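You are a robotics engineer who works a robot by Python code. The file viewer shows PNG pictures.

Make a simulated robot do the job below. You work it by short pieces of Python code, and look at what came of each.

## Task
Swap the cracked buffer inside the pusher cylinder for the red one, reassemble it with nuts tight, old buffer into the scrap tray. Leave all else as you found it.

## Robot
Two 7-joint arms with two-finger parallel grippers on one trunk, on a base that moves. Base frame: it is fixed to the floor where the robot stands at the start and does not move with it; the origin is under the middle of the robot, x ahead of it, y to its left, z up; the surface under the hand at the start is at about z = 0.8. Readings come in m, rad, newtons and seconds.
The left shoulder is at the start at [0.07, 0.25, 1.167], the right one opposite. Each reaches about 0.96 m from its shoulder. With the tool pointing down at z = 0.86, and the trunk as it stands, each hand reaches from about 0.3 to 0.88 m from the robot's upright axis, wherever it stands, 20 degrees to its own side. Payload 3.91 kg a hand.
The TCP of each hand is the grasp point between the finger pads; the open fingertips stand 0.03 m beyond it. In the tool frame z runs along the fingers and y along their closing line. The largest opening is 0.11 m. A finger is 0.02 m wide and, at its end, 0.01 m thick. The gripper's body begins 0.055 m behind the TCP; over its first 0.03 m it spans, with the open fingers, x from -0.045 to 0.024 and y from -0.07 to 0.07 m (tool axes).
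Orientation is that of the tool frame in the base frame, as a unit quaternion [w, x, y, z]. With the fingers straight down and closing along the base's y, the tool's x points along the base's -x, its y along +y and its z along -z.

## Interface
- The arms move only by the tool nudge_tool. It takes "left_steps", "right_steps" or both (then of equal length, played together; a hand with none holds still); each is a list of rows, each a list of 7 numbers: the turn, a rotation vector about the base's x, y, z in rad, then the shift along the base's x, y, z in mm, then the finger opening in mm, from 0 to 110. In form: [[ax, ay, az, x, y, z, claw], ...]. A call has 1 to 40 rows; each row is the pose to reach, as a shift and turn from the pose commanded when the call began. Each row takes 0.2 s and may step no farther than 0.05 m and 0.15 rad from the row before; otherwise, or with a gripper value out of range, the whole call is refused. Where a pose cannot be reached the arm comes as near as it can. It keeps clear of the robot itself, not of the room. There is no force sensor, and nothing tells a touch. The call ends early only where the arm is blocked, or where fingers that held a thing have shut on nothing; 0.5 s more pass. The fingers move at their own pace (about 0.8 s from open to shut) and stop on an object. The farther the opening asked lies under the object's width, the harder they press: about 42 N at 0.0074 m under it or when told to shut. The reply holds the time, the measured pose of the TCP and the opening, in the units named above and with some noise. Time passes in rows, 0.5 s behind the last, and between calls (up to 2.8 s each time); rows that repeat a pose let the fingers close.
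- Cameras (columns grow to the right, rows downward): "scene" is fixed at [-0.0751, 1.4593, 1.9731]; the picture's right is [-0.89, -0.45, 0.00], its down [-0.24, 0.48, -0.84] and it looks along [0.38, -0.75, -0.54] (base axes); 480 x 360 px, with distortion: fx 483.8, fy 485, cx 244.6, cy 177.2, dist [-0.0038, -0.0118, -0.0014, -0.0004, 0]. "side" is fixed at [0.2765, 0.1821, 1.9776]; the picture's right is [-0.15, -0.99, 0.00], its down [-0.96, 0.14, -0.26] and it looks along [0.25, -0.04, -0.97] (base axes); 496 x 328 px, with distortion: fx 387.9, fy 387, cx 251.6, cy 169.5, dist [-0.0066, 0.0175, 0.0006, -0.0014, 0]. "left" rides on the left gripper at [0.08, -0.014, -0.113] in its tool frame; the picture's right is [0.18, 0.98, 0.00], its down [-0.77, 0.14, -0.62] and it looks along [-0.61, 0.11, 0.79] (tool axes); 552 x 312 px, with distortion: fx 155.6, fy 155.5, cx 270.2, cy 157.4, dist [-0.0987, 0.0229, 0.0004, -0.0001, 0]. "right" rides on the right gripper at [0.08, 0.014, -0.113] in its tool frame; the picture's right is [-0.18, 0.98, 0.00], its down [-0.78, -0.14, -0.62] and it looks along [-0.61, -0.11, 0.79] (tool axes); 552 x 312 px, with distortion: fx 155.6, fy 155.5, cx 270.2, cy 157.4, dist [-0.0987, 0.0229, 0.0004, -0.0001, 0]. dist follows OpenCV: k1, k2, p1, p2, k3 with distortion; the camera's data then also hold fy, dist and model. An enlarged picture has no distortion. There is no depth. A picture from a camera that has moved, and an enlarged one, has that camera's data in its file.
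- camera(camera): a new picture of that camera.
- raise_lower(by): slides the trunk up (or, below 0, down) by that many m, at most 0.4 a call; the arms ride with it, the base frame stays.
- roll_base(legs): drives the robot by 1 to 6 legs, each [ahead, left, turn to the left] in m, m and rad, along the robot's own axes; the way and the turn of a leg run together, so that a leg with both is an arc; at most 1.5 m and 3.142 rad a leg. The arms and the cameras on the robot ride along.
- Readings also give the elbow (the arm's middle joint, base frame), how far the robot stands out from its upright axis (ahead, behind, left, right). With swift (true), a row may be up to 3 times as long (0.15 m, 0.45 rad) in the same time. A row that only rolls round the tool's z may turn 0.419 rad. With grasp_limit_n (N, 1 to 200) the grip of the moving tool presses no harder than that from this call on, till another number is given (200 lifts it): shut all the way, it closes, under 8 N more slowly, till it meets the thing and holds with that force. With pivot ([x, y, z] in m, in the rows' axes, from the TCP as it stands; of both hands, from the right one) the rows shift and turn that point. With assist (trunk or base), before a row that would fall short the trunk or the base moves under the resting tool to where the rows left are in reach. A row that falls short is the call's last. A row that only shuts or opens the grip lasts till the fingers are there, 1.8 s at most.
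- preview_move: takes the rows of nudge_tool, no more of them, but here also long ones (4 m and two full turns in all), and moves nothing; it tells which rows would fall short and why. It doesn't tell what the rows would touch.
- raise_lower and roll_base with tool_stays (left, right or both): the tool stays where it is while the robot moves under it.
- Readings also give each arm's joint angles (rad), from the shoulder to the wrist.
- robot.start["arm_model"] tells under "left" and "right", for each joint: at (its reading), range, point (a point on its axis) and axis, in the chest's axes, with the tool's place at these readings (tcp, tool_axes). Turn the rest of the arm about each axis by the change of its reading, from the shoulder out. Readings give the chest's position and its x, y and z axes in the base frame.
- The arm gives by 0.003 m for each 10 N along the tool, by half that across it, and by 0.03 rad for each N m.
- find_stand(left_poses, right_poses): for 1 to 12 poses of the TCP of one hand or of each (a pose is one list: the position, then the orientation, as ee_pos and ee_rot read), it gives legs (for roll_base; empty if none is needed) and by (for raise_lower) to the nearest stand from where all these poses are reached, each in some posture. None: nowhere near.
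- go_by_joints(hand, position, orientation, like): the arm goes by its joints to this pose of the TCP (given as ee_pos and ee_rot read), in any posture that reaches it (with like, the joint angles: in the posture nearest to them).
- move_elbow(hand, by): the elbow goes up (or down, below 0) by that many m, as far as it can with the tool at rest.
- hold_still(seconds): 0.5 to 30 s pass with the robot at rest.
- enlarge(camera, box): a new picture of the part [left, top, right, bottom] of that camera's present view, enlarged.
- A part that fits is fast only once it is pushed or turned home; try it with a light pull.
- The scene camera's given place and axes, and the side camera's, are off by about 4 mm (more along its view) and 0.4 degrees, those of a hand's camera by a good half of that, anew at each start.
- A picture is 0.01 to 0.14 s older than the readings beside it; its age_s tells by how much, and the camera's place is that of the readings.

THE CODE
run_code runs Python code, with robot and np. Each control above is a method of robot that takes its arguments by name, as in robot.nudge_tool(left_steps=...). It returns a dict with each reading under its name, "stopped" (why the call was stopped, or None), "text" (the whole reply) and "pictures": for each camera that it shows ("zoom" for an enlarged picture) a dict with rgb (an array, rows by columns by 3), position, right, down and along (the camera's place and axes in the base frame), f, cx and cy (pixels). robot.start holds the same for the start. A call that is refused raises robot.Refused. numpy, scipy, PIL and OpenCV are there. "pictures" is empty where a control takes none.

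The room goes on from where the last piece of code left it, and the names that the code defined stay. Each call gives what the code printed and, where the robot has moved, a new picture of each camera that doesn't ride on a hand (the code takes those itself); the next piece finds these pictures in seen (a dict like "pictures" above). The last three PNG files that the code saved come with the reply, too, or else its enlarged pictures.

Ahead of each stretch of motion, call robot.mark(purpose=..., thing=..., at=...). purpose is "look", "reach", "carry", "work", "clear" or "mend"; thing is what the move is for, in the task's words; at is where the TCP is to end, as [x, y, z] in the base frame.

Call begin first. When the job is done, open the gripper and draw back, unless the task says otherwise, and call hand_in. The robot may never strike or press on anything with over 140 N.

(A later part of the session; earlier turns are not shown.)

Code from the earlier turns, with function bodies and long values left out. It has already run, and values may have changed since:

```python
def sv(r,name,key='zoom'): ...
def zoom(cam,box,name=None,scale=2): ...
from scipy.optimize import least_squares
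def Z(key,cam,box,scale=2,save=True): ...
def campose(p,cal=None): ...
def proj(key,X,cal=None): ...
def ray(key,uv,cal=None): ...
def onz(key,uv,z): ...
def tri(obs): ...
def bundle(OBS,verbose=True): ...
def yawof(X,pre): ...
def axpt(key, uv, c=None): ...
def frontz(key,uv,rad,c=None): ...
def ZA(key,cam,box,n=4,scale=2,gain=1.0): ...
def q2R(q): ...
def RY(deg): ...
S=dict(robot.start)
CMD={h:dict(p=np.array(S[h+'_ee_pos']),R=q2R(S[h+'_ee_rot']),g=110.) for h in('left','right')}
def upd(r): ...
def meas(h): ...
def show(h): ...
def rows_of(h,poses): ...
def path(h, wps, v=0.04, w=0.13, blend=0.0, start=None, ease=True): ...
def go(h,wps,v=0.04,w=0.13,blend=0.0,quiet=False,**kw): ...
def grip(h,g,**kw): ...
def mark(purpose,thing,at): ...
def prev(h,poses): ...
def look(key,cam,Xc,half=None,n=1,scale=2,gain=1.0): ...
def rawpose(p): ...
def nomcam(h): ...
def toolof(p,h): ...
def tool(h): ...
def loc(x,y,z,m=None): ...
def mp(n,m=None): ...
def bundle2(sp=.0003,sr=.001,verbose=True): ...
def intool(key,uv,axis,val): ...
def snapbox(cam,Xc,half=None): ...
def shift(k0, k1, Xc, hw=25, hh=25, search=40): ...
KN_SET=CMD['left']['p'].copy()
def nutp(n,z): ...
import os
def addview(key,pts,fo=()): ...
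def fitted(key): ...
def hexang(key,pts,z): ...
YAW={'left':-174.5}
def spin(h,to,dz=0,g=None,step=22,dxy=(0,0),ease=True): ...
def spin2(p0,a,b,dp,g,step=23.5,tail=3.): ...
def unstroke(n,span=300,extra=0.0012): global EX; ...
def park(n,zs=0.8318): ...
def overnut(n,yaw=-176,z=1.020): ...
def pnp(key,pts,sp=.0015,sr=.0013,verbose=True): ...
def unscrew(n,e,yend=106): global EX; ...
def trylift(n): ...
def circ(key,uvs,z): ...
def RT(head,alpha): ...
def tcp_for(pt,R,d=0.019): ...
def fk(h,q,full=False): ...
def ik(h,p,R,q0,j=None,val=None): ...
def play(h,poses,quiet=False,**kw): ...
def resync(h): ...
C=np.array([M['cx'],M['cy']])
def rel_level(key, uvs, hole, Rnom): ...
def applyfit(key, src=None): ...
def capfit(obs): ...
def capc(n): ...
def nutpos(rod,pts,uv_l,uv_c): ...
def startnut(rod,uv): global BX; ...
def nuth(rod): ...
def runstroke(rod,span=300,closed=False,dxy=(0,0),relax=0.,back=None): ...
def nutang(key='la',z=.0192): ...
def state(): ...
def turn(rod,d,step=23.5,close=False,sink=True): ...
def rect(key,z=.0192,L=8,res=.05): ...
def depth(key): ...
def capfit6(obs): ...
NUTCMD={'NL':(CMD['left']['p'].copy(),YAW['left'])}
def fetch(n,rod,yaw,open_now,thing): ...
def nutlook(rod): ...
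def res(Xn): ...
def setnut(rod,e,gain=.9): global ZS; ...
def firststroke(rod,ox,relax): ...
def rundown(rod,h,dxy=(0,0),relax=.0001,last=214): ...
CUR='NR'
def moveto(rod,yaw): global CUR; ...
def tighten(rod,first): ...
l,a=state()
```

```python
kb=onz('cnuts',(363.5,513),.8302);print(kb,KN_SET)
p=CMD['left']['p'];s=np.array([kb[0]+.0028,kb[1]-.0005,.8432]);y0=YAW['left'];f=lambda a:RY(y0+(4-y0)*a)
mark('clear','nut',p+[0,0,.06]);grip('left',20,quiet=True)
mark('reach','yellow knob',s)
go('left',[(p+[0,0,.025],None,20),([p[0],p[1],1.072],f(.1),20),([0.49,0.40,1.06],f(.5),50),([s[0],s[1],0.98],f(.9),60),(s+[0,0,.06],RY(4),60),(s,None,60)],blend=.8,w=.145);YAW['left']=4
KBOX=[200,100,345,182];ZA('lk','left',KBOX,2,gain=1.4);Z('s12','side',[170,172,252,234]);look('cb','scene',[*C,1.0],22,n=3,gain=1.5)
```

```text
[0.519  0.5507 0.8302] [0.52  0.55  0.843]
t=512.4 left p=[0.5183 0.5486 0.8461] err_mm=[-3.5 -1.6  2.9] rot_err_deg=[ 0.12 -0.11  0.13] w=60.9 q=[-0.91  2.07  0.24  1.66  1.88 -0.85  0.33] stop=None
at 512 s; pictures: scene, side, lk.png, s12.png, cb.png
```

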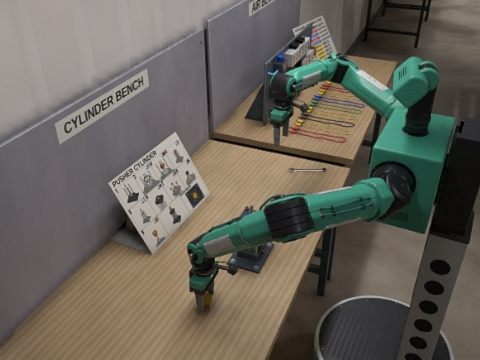

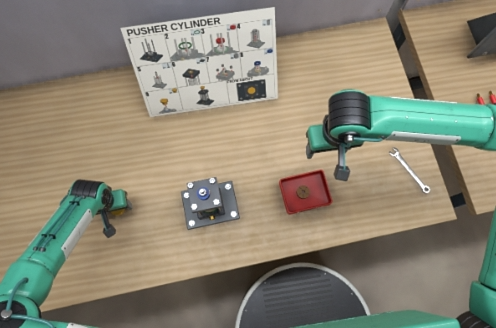

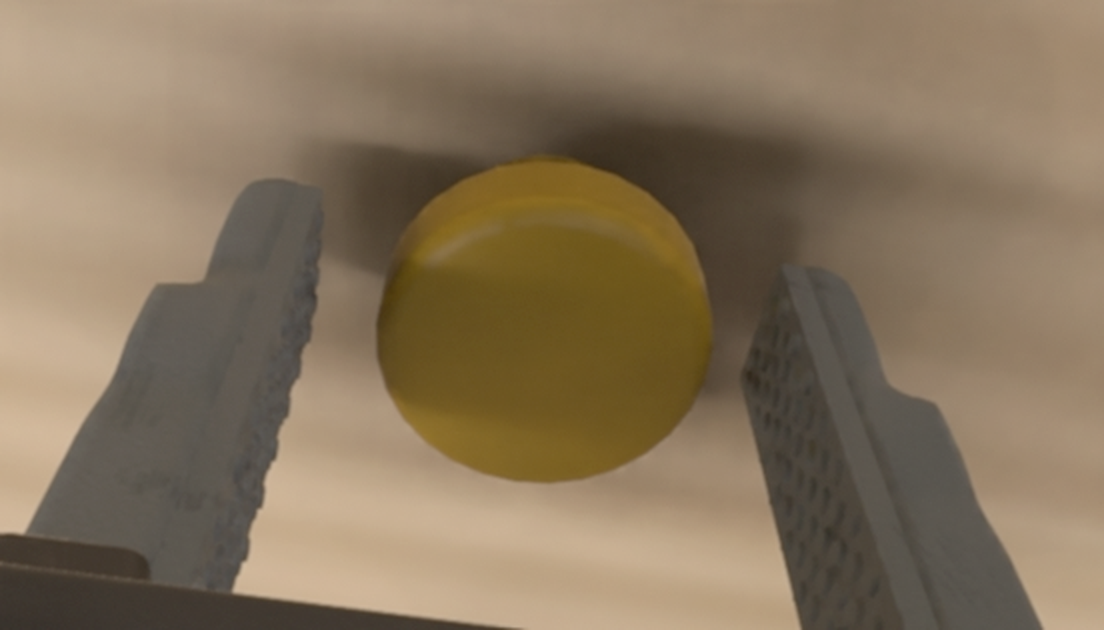

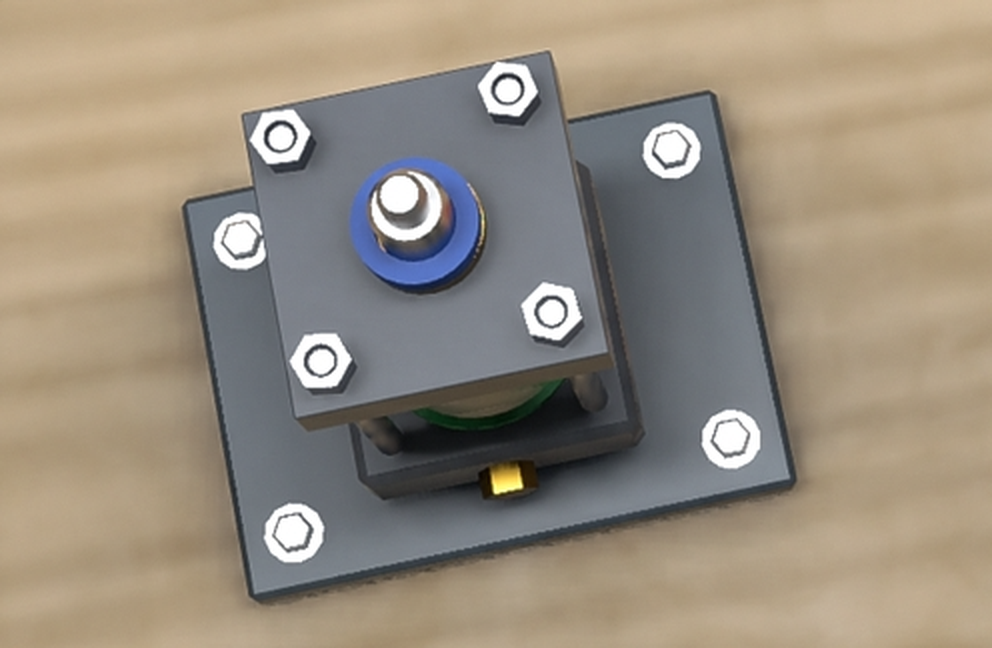

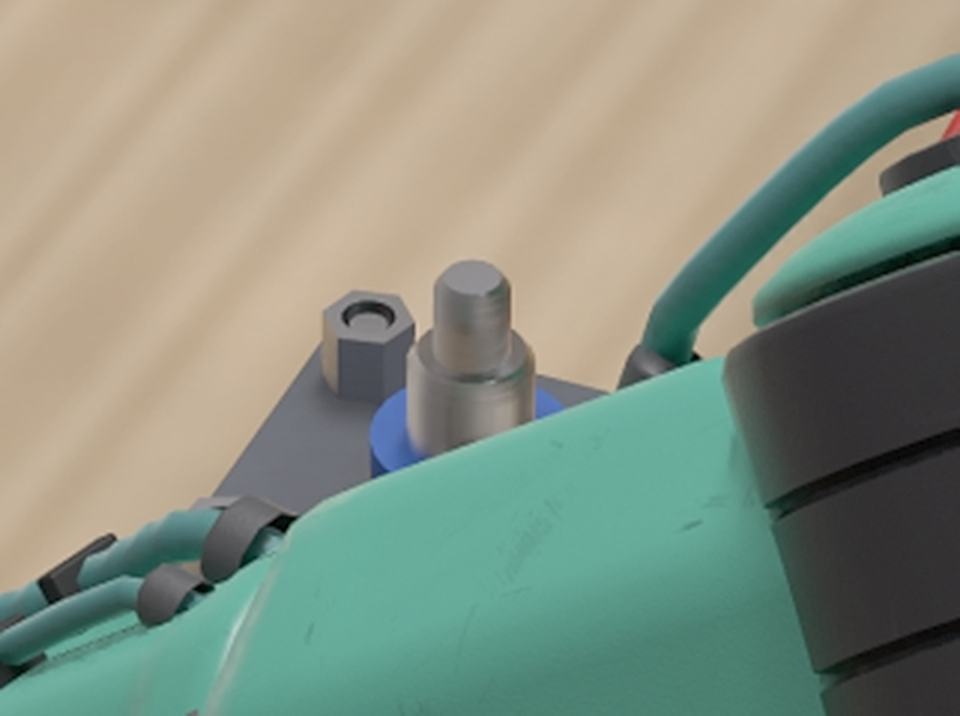

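```python
STUB,r=tri([('s12',(399,194)),('cb',(473,278))]);print(STUB,r)
p=CMD['left']['p']+[.0005,.0008,-.001];play('left',[(p,RY(4),54),(p,RY(4),0)])
assert .040<S['left_gripper_width']<.045
t=np.array([STUB[0]+.0026,STUB[1]+.0003,1.0625])
mark('carry','yellow knob',t-[0,0,.016])
pp=path('left',[(p+[0,0,.04],None,0),([0.515,0.51,1.04],None,0),([0.503,0.39,1.10],None,0),([t[0],t[1],1.105],None,0),(t+[0,0,.022],None,0)],blend=.9,ease=False)+[(t+[0,0,d],RY(4),0) for d in(.012,.006,.003,.001,0)]
play('left',pp)
look('lb','left',[*C,1.0],90,n=2,gain=1.5);look('cb','scene',[*C,1.02],22,n=3,gain=1.6);look('rb','right',[*C,1.01],60,n=3,gain=1.5)
```

```text
[0.4921 0.2749 1.0171] [0.1243 0.1243]
t=513.3 left p=[0.5195 0.5487 0.8446] err_mm=[-2.8 -2.3  2.4] rot_err_deg=[0.   0.   0.24] w=41.5 q=[-0.92  2.06  0.25  1.65  1.89 -0.85  0.32] stop=None
t=517.1 left p=[0.4932 0.273  1.0634] err_mm=[-1.5 -2.2  0.9] rot_err_deg=[-0.    0.11  0.13] w=41.5 q=[-0.63  2.36  0.62  2.08  2.05 -1.15  0.95] stop=None
at 517 s; pictures: scene, side, lb.png, cb.png, rb.png
```

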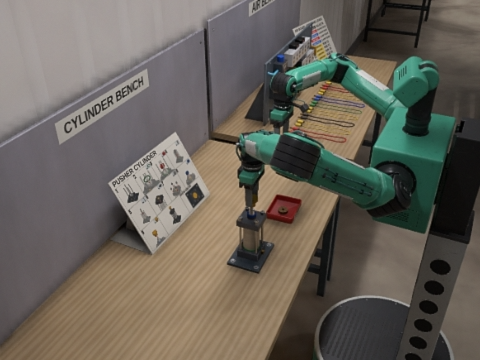

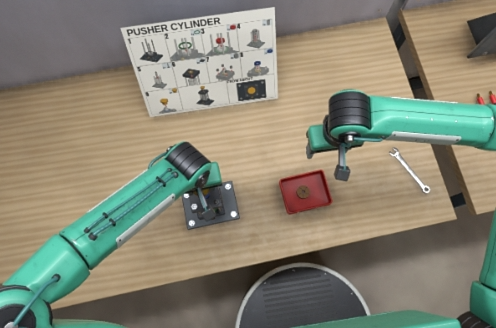

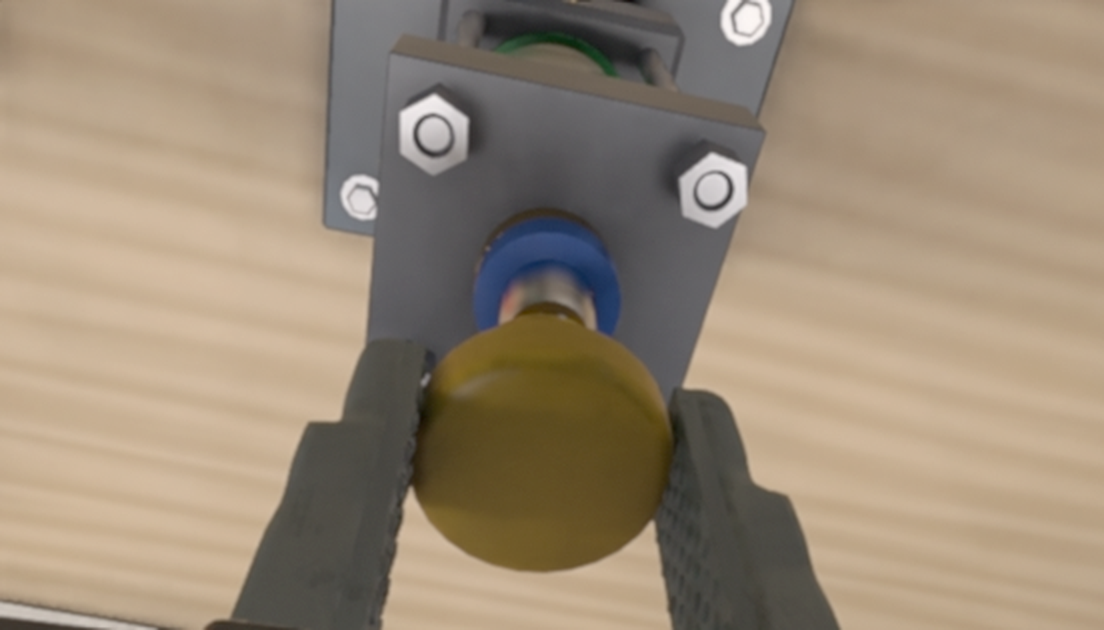

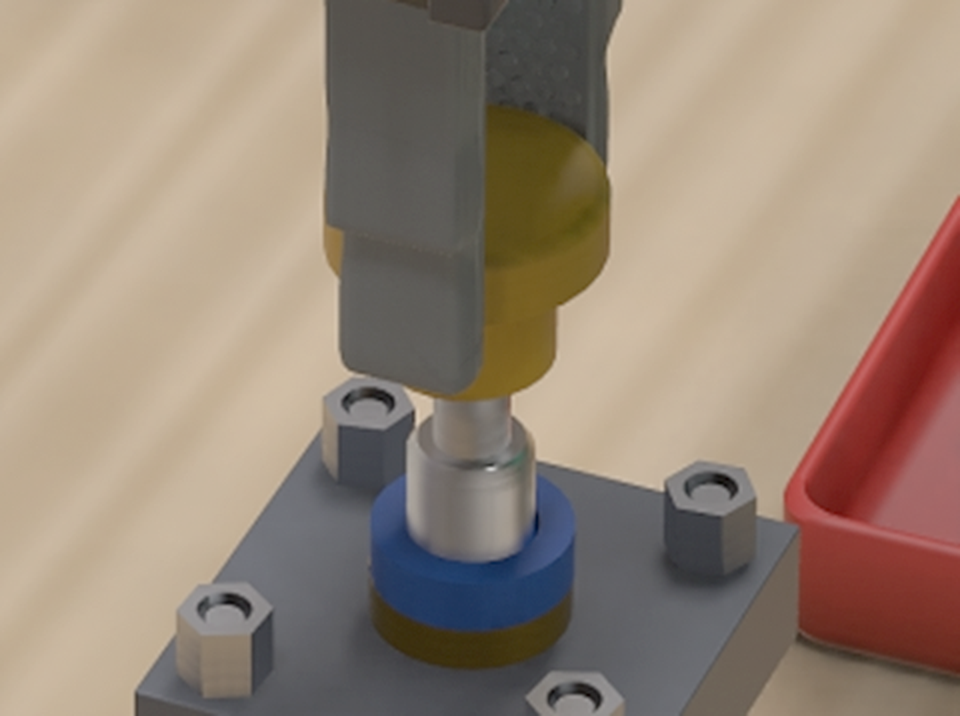

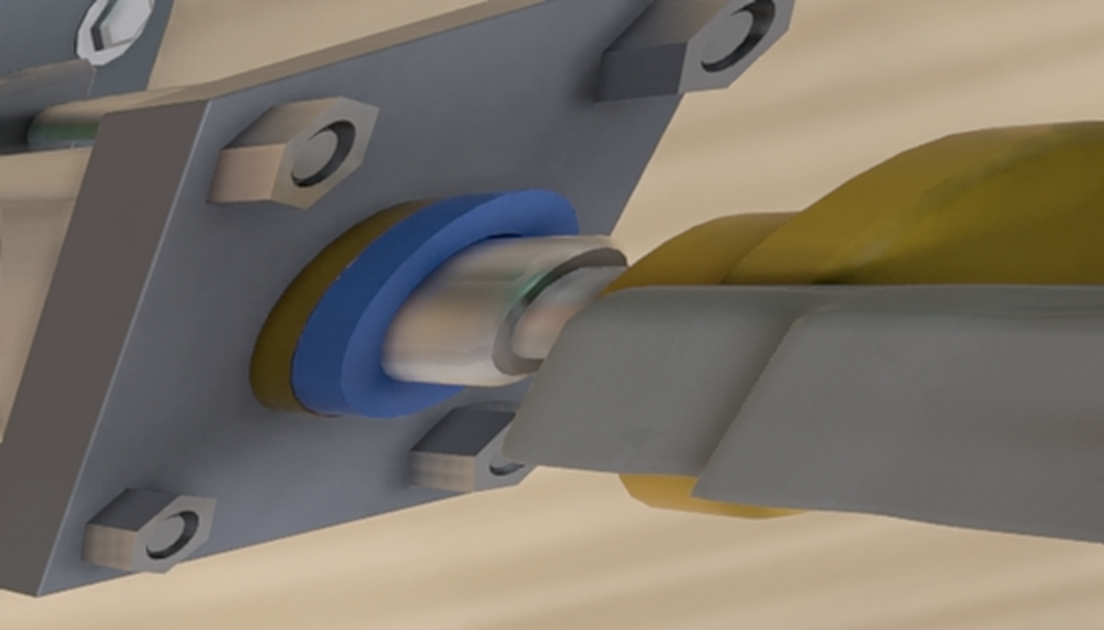

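```python
T,R=pnp('lb',dict(nNR=(434,135),nNL=(713,190),bNL=(747,20),bFR=(361,199)));kl=applyfit('lb')
pnp('rb',dict(nNR=(323,153),nFR=(172,535),nNL=(738,36)),sp=.001,sr=.0008);kr=applyfit('rb')
sil=[('cb',(323,240),.022),('cb',(611,235),.022),('cb',(557,340),.014),(kr,(1070,123),.022),(kr,(745,518),.022),(kr,(770,213),.014)]
def res(c):return np.r_[[axpt(k,uv,c)[1]-r*1000 for k,uv,r in sil]]
def dist(k,uv,c):
    o,d=ray(k,uv);return abs(np.cross(np.r_[d[:2]/np.linalg.norm(d[:2]),0],np.r_[c-o[:2],0])[2])
tipT=T+R@[0,0,.03]
s=least_squares(lambda c:np.r_[[(dist(k,uv,c)-r)*1000 for k,uv,r in sil],(c-tipT[:2])@R[:2,1]*1000],STUB[:2],x_scale=1e-3)
e=s.x-STUB[:2];zb=frontz('cb',(467,401),.014,s.x);print(e*1000,s.fun,zb)
```

```text
pnp res [ 0.2  0.1 -0.2  0.4 -0.6 -1.1  0.7  0.1] tcp [0.4921 0.2735 1.0637] tcp-cmd [-2.57 -1.64  1.23] tip [0.4921 0.2735 1.0337]
pnp res [-0.3  0.7  0.3 -0.2 -0.1 -0.7] tcp [ 0.5194 -0.0295  1.14  ] tcp-cmd [-0.59  0.54 -0.  ] tip [ 0.5194 -0.0294  1.11  ]
[ 1.7963 -1.2992] [-0.0951  0.0562  0.0493 -0.2394 -0.1654 -0.1104 -0.0889] 1.0189
at 517 s; pictures: none, as the robot has not moved
```

```python
p=CMD['left']['p']-np.array([e[0],e[1],0])*.9;R4=RY(4);KZ=p[2]-(zb-frontz('c0',(476,233),.014));print(KZ,frontz('c0',(476,233),.014))
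mark('work','yellow knob onto the rod',[p[0],p[1],KZ])
play('left',[(p-[0,0,d],R4,0) for d in(0,.0006,.0016,.003,.005,.008,.011,p[2]-KZ)])
look('lb','left',[*C,1.0],90,n=2,gain=1.5);look('cb','scene',[*C,1.02],22,n=3,gain=1.6);look('rb','right',[*C,1.01],60,n=3,gain=1.5)
```

```text
1.0476 1.004
t=519.1 left p=[0.4896 0.2753 1.0486] err_mm=[-3.4 -1.1  1. ] rot_err_deg=[-0.    0.11  0.13] w=41.5 q=[-0.65  2.35  0.6   2.09  2.02 -1.12  0.96] stop=None
at 519 s; pictures: scene, side, lb.png, cb.png, rb.png
```

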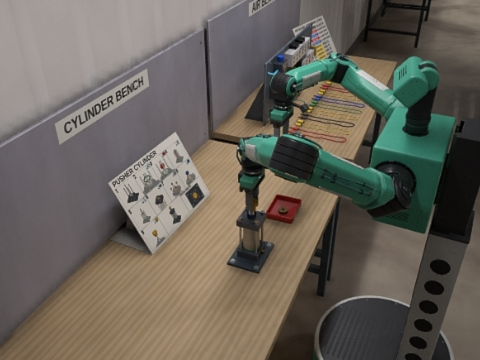

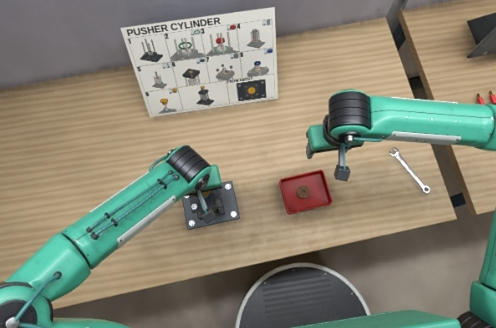

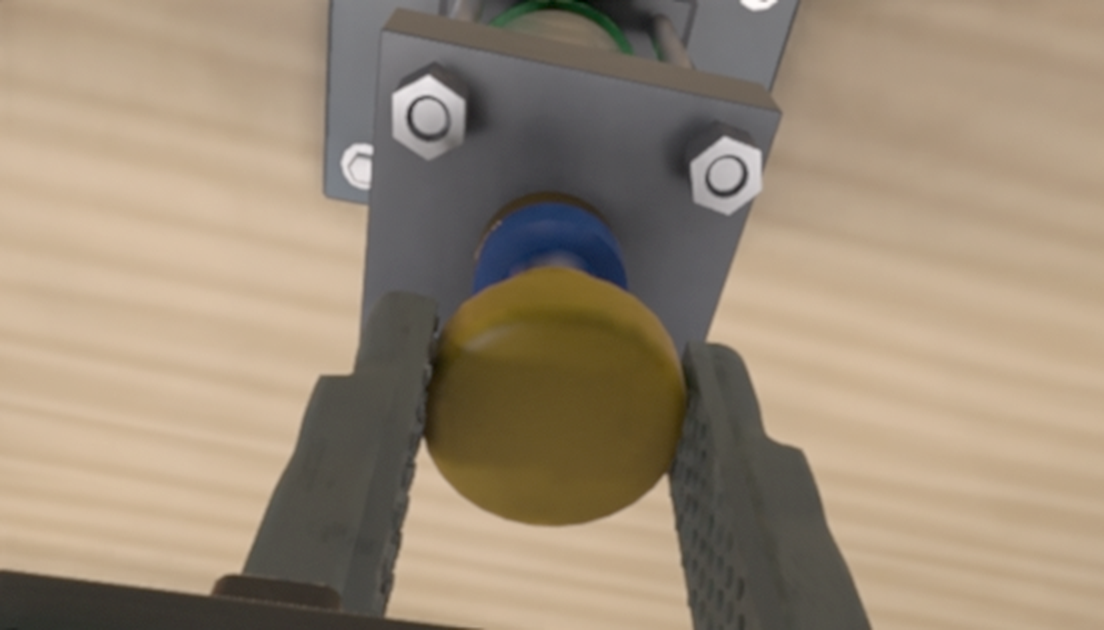

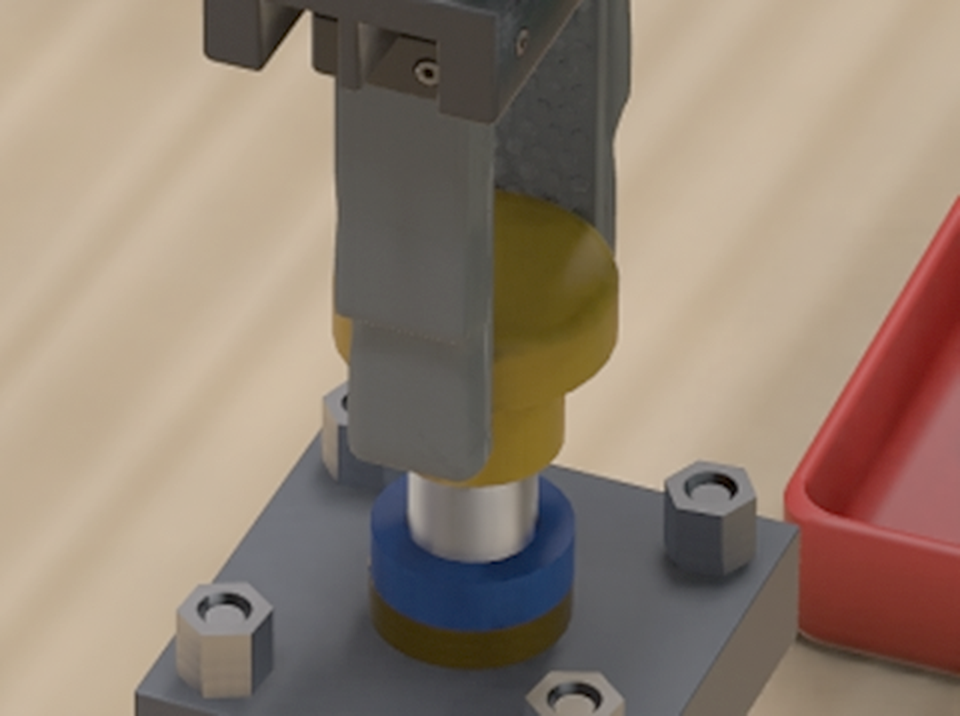

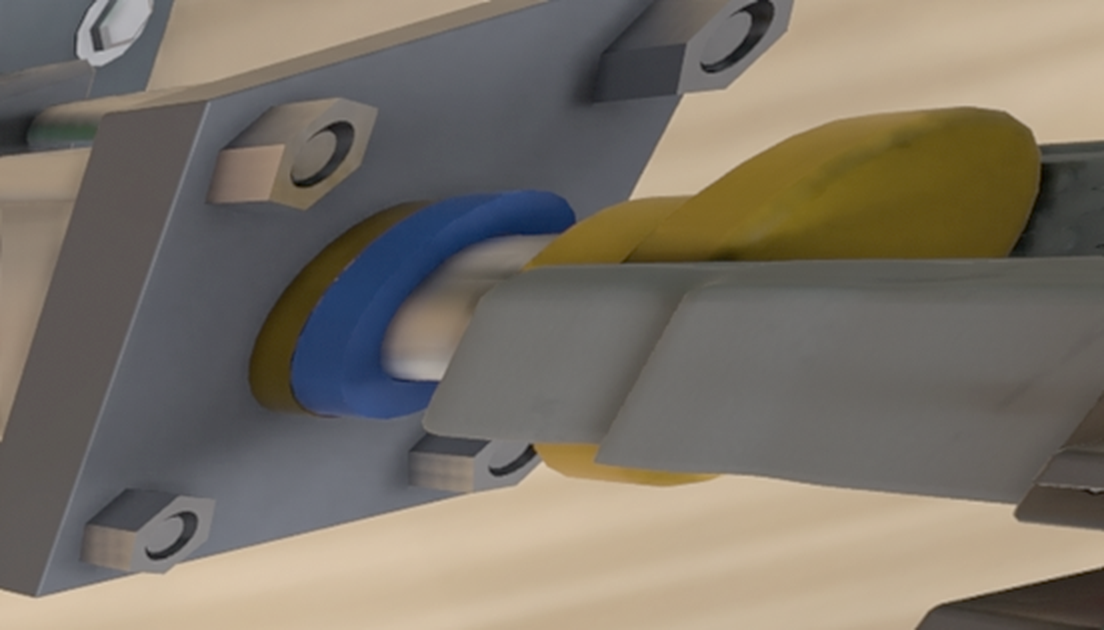

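```python
print('neck bottom',frontz('cb',(475,488),.014,STUB))
bx=snapbox('scene',[*C,1.02]);ZA('t0','scene',bx,3)
p=CMD['left']['p']+[.0003,0,0]
play('left',[(p-[0,0,d],R4,0) for d in(.002,.004,.006,.007)])
ZA('t1','scene',bx,3);print('knob moved',shift('t0','t1',STUB+[-.012,-.002,-.002],14,16,20));os.remove('t0.png')
mark('work','yellow knob, light pull',p+[0,0,.011])
play('left',[(p+[0,0,d],R4,0) for d in(-.003,.002,.007,.011)])
look('cb','scene',[*C,1.02],22,n=3,gain=1.6);look('rb','right',[*C,1.01],60,n=3,gain=1.5)
```

```text
neck bottom 1.0038
t=520.1 left p=[0.489  0.274  1.0483] err_mm=[-4.3 -2.4  7.7] rot_err_deg=[ 0.24 -0.22  0.13] w=41.5 q=[-0.66  2.36  0.6   2.09  2.02 -1.11  0.97] stop=None
knob moved (array([ 0.0573, -0.7352]), 0.9986609816551208)
t=521.3 left p=[0.4893 0.2749 1.0586] err_mm=[-4.  -1.5  0. ] rot_err_deg=[-0.23  0.11  0.36] w=41.5 q=[-0.63  2.35  0.61  2.08  2.05 -1.14  0.95] stop=None
at 521 s; pictures: scene, side, t1.png, cb.png, rb.png
```

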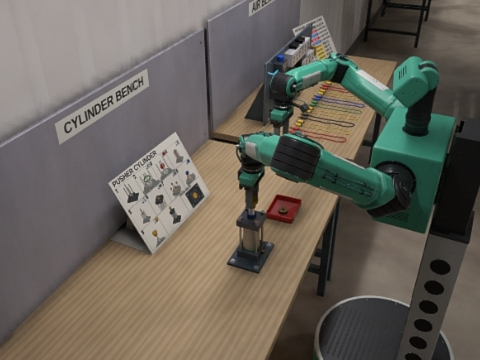

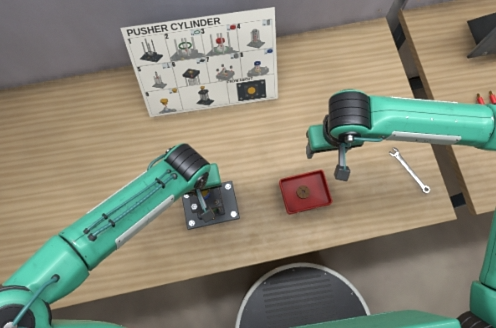

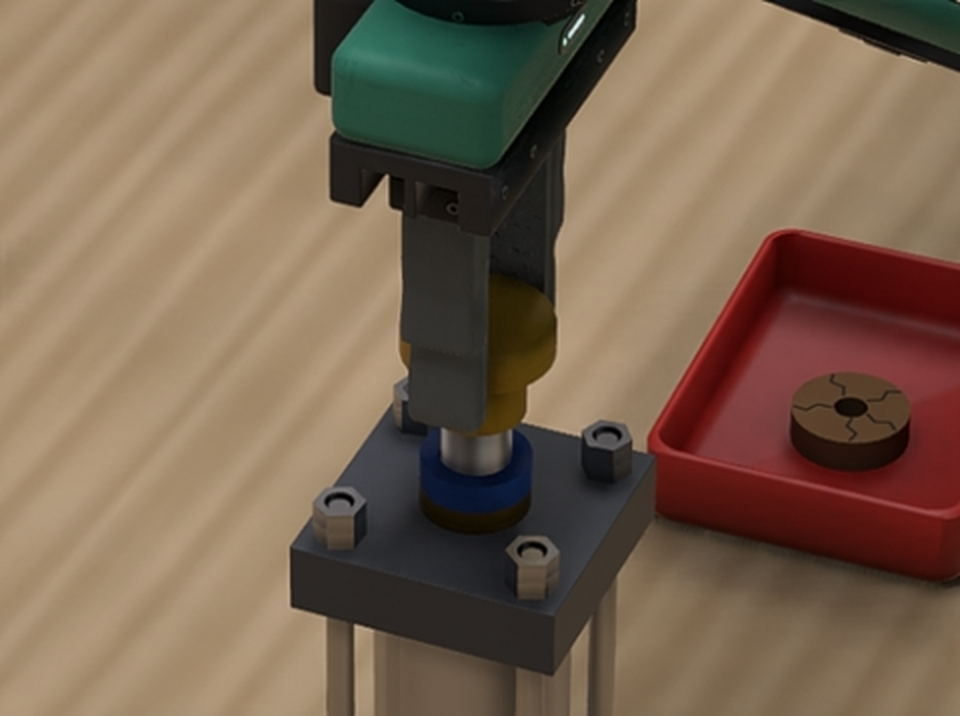

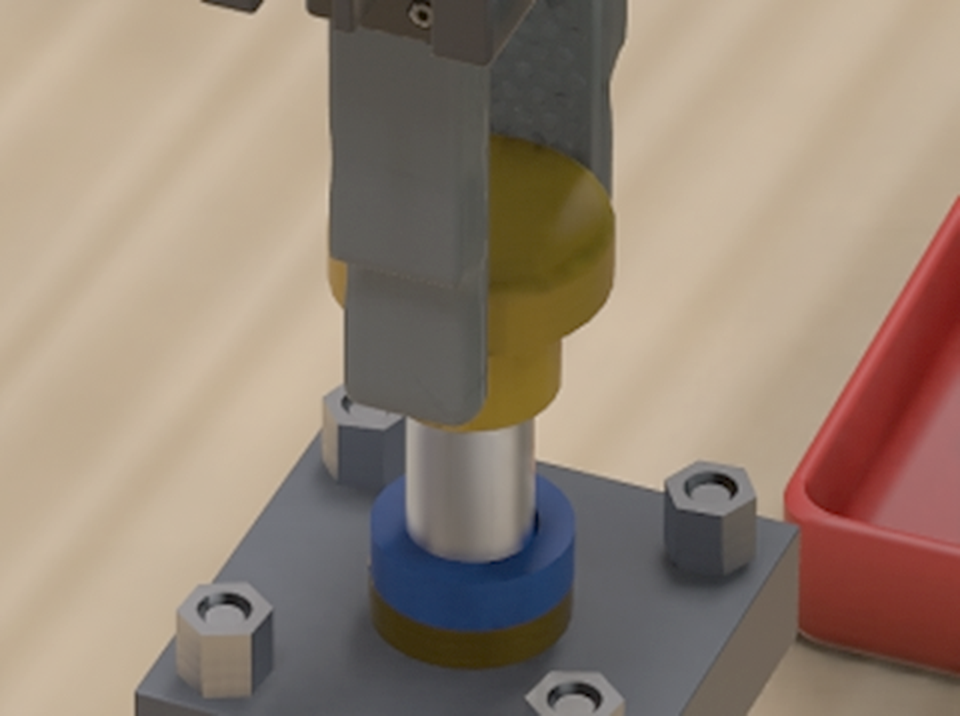

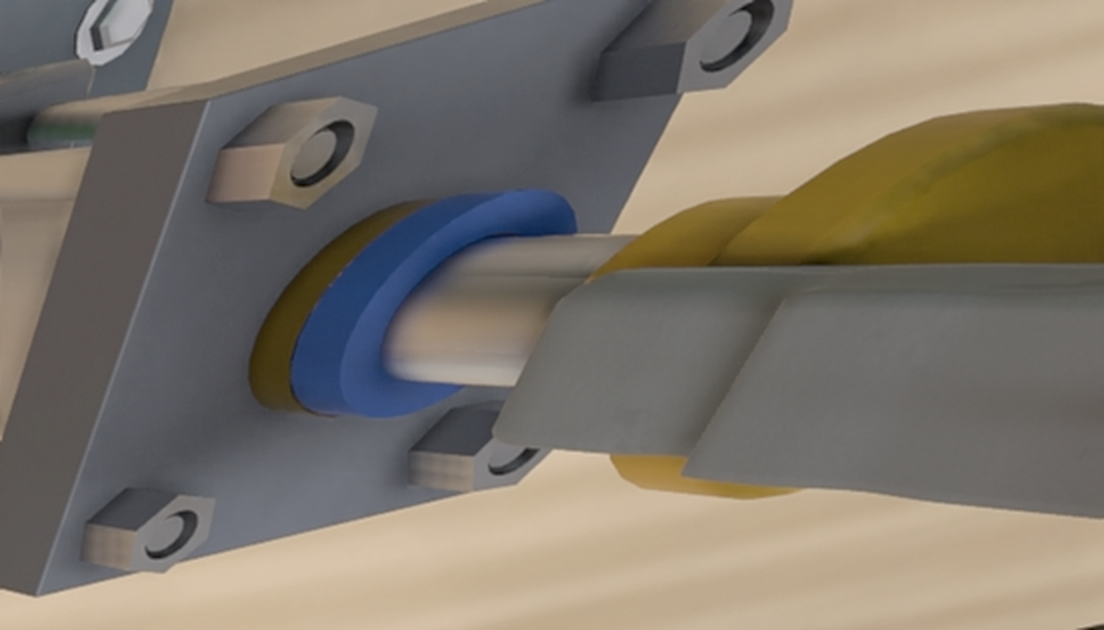

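```python
mark('work','piston back onto the buffer',p)
play('left',[(p+[0,0,d],R4,0) for d in(.007,.003,0,-.001)])
END=np.array([0.47,0.50,1.20])
mark('clear','pusher cylinder',END);grip('left',64,quiet=True)
go('left',[(p+[0,0,.07],None,70),(END,None,90)],blend=.8)
ZA('f1','scene',[212,192,292,252],2);ZA('f2','side',[165,155,345,240],2);ZA('f3','scene',[212,222,292,282],2)
```

```text
t=522.4 left p=[0.4902 0.2767 1.0474] err_mm=[-3.1  0.3  0.8] rot_err_deg=[-0.23 -0.01  0.36] w=41.5 q=[-0.65  2.35  0.6   2.09  2.03 -1.12  0.96] stop=None
t=525.7 left p=[0.4674 0.5004 1.2031] err_mm=[-2.6  0.4  3.1] rot_err_deg=[ 0.12 -0.11  0.13] w=90.1 q=[-0.19  1.96  0.48  1.79  2.   -1.73  0.45] stop=None
at 526 s; pictures: scene, side, f1.png, f2.png, f3.png
```

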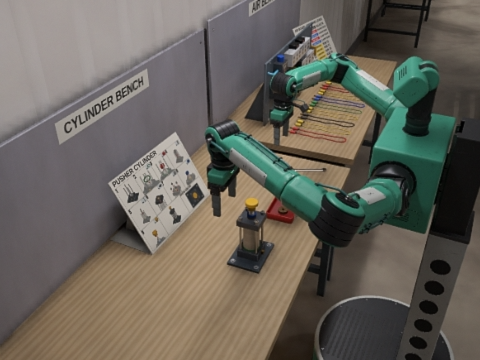

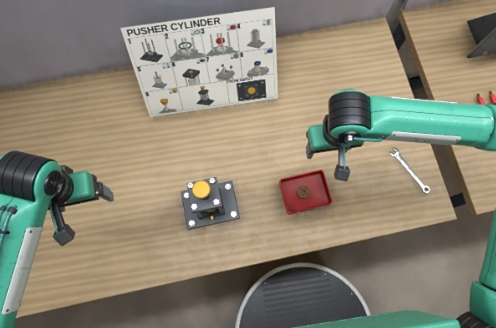

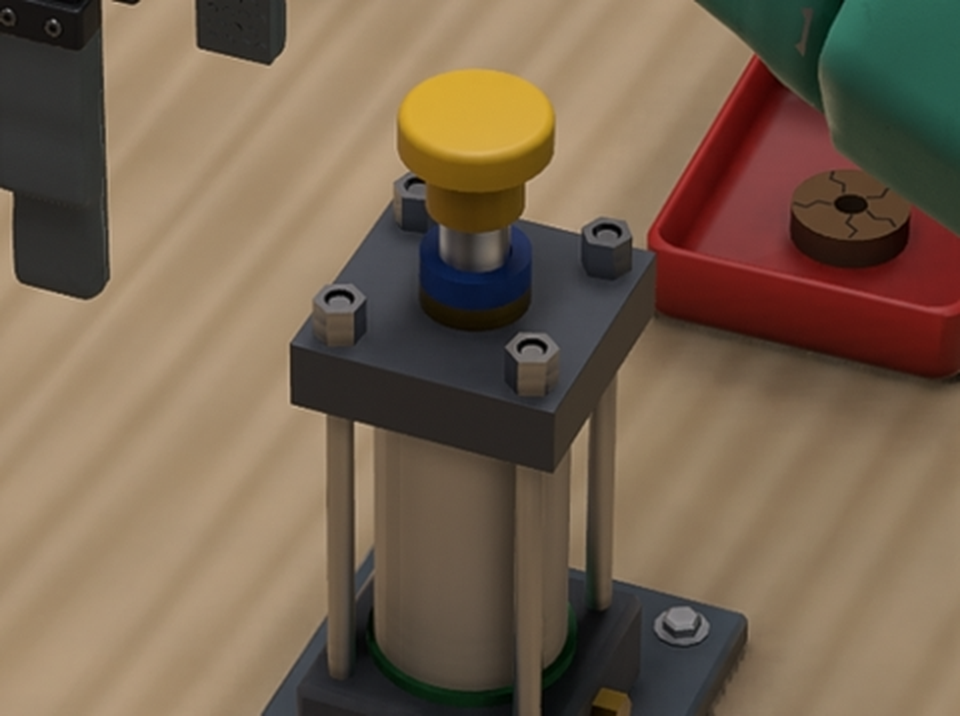

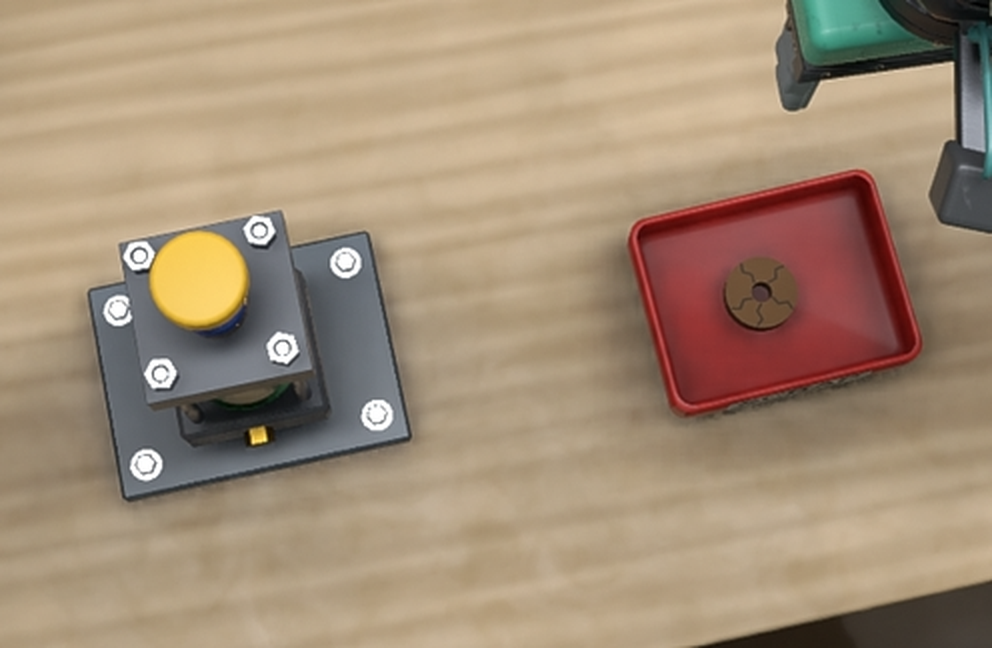

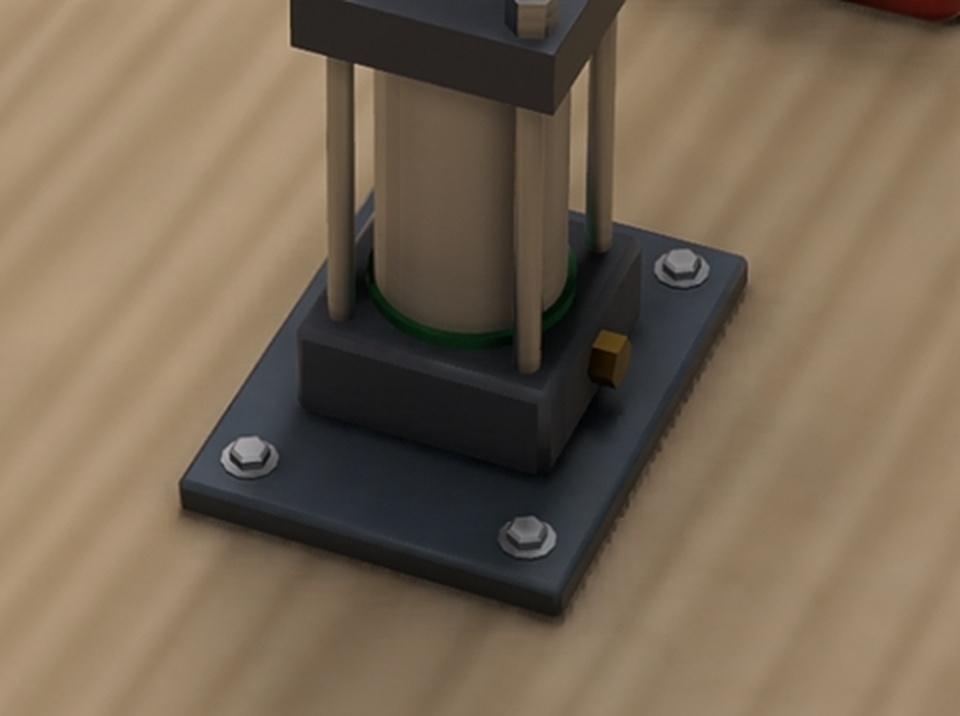

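Request:
hand_in()

```text
Handed in.
```

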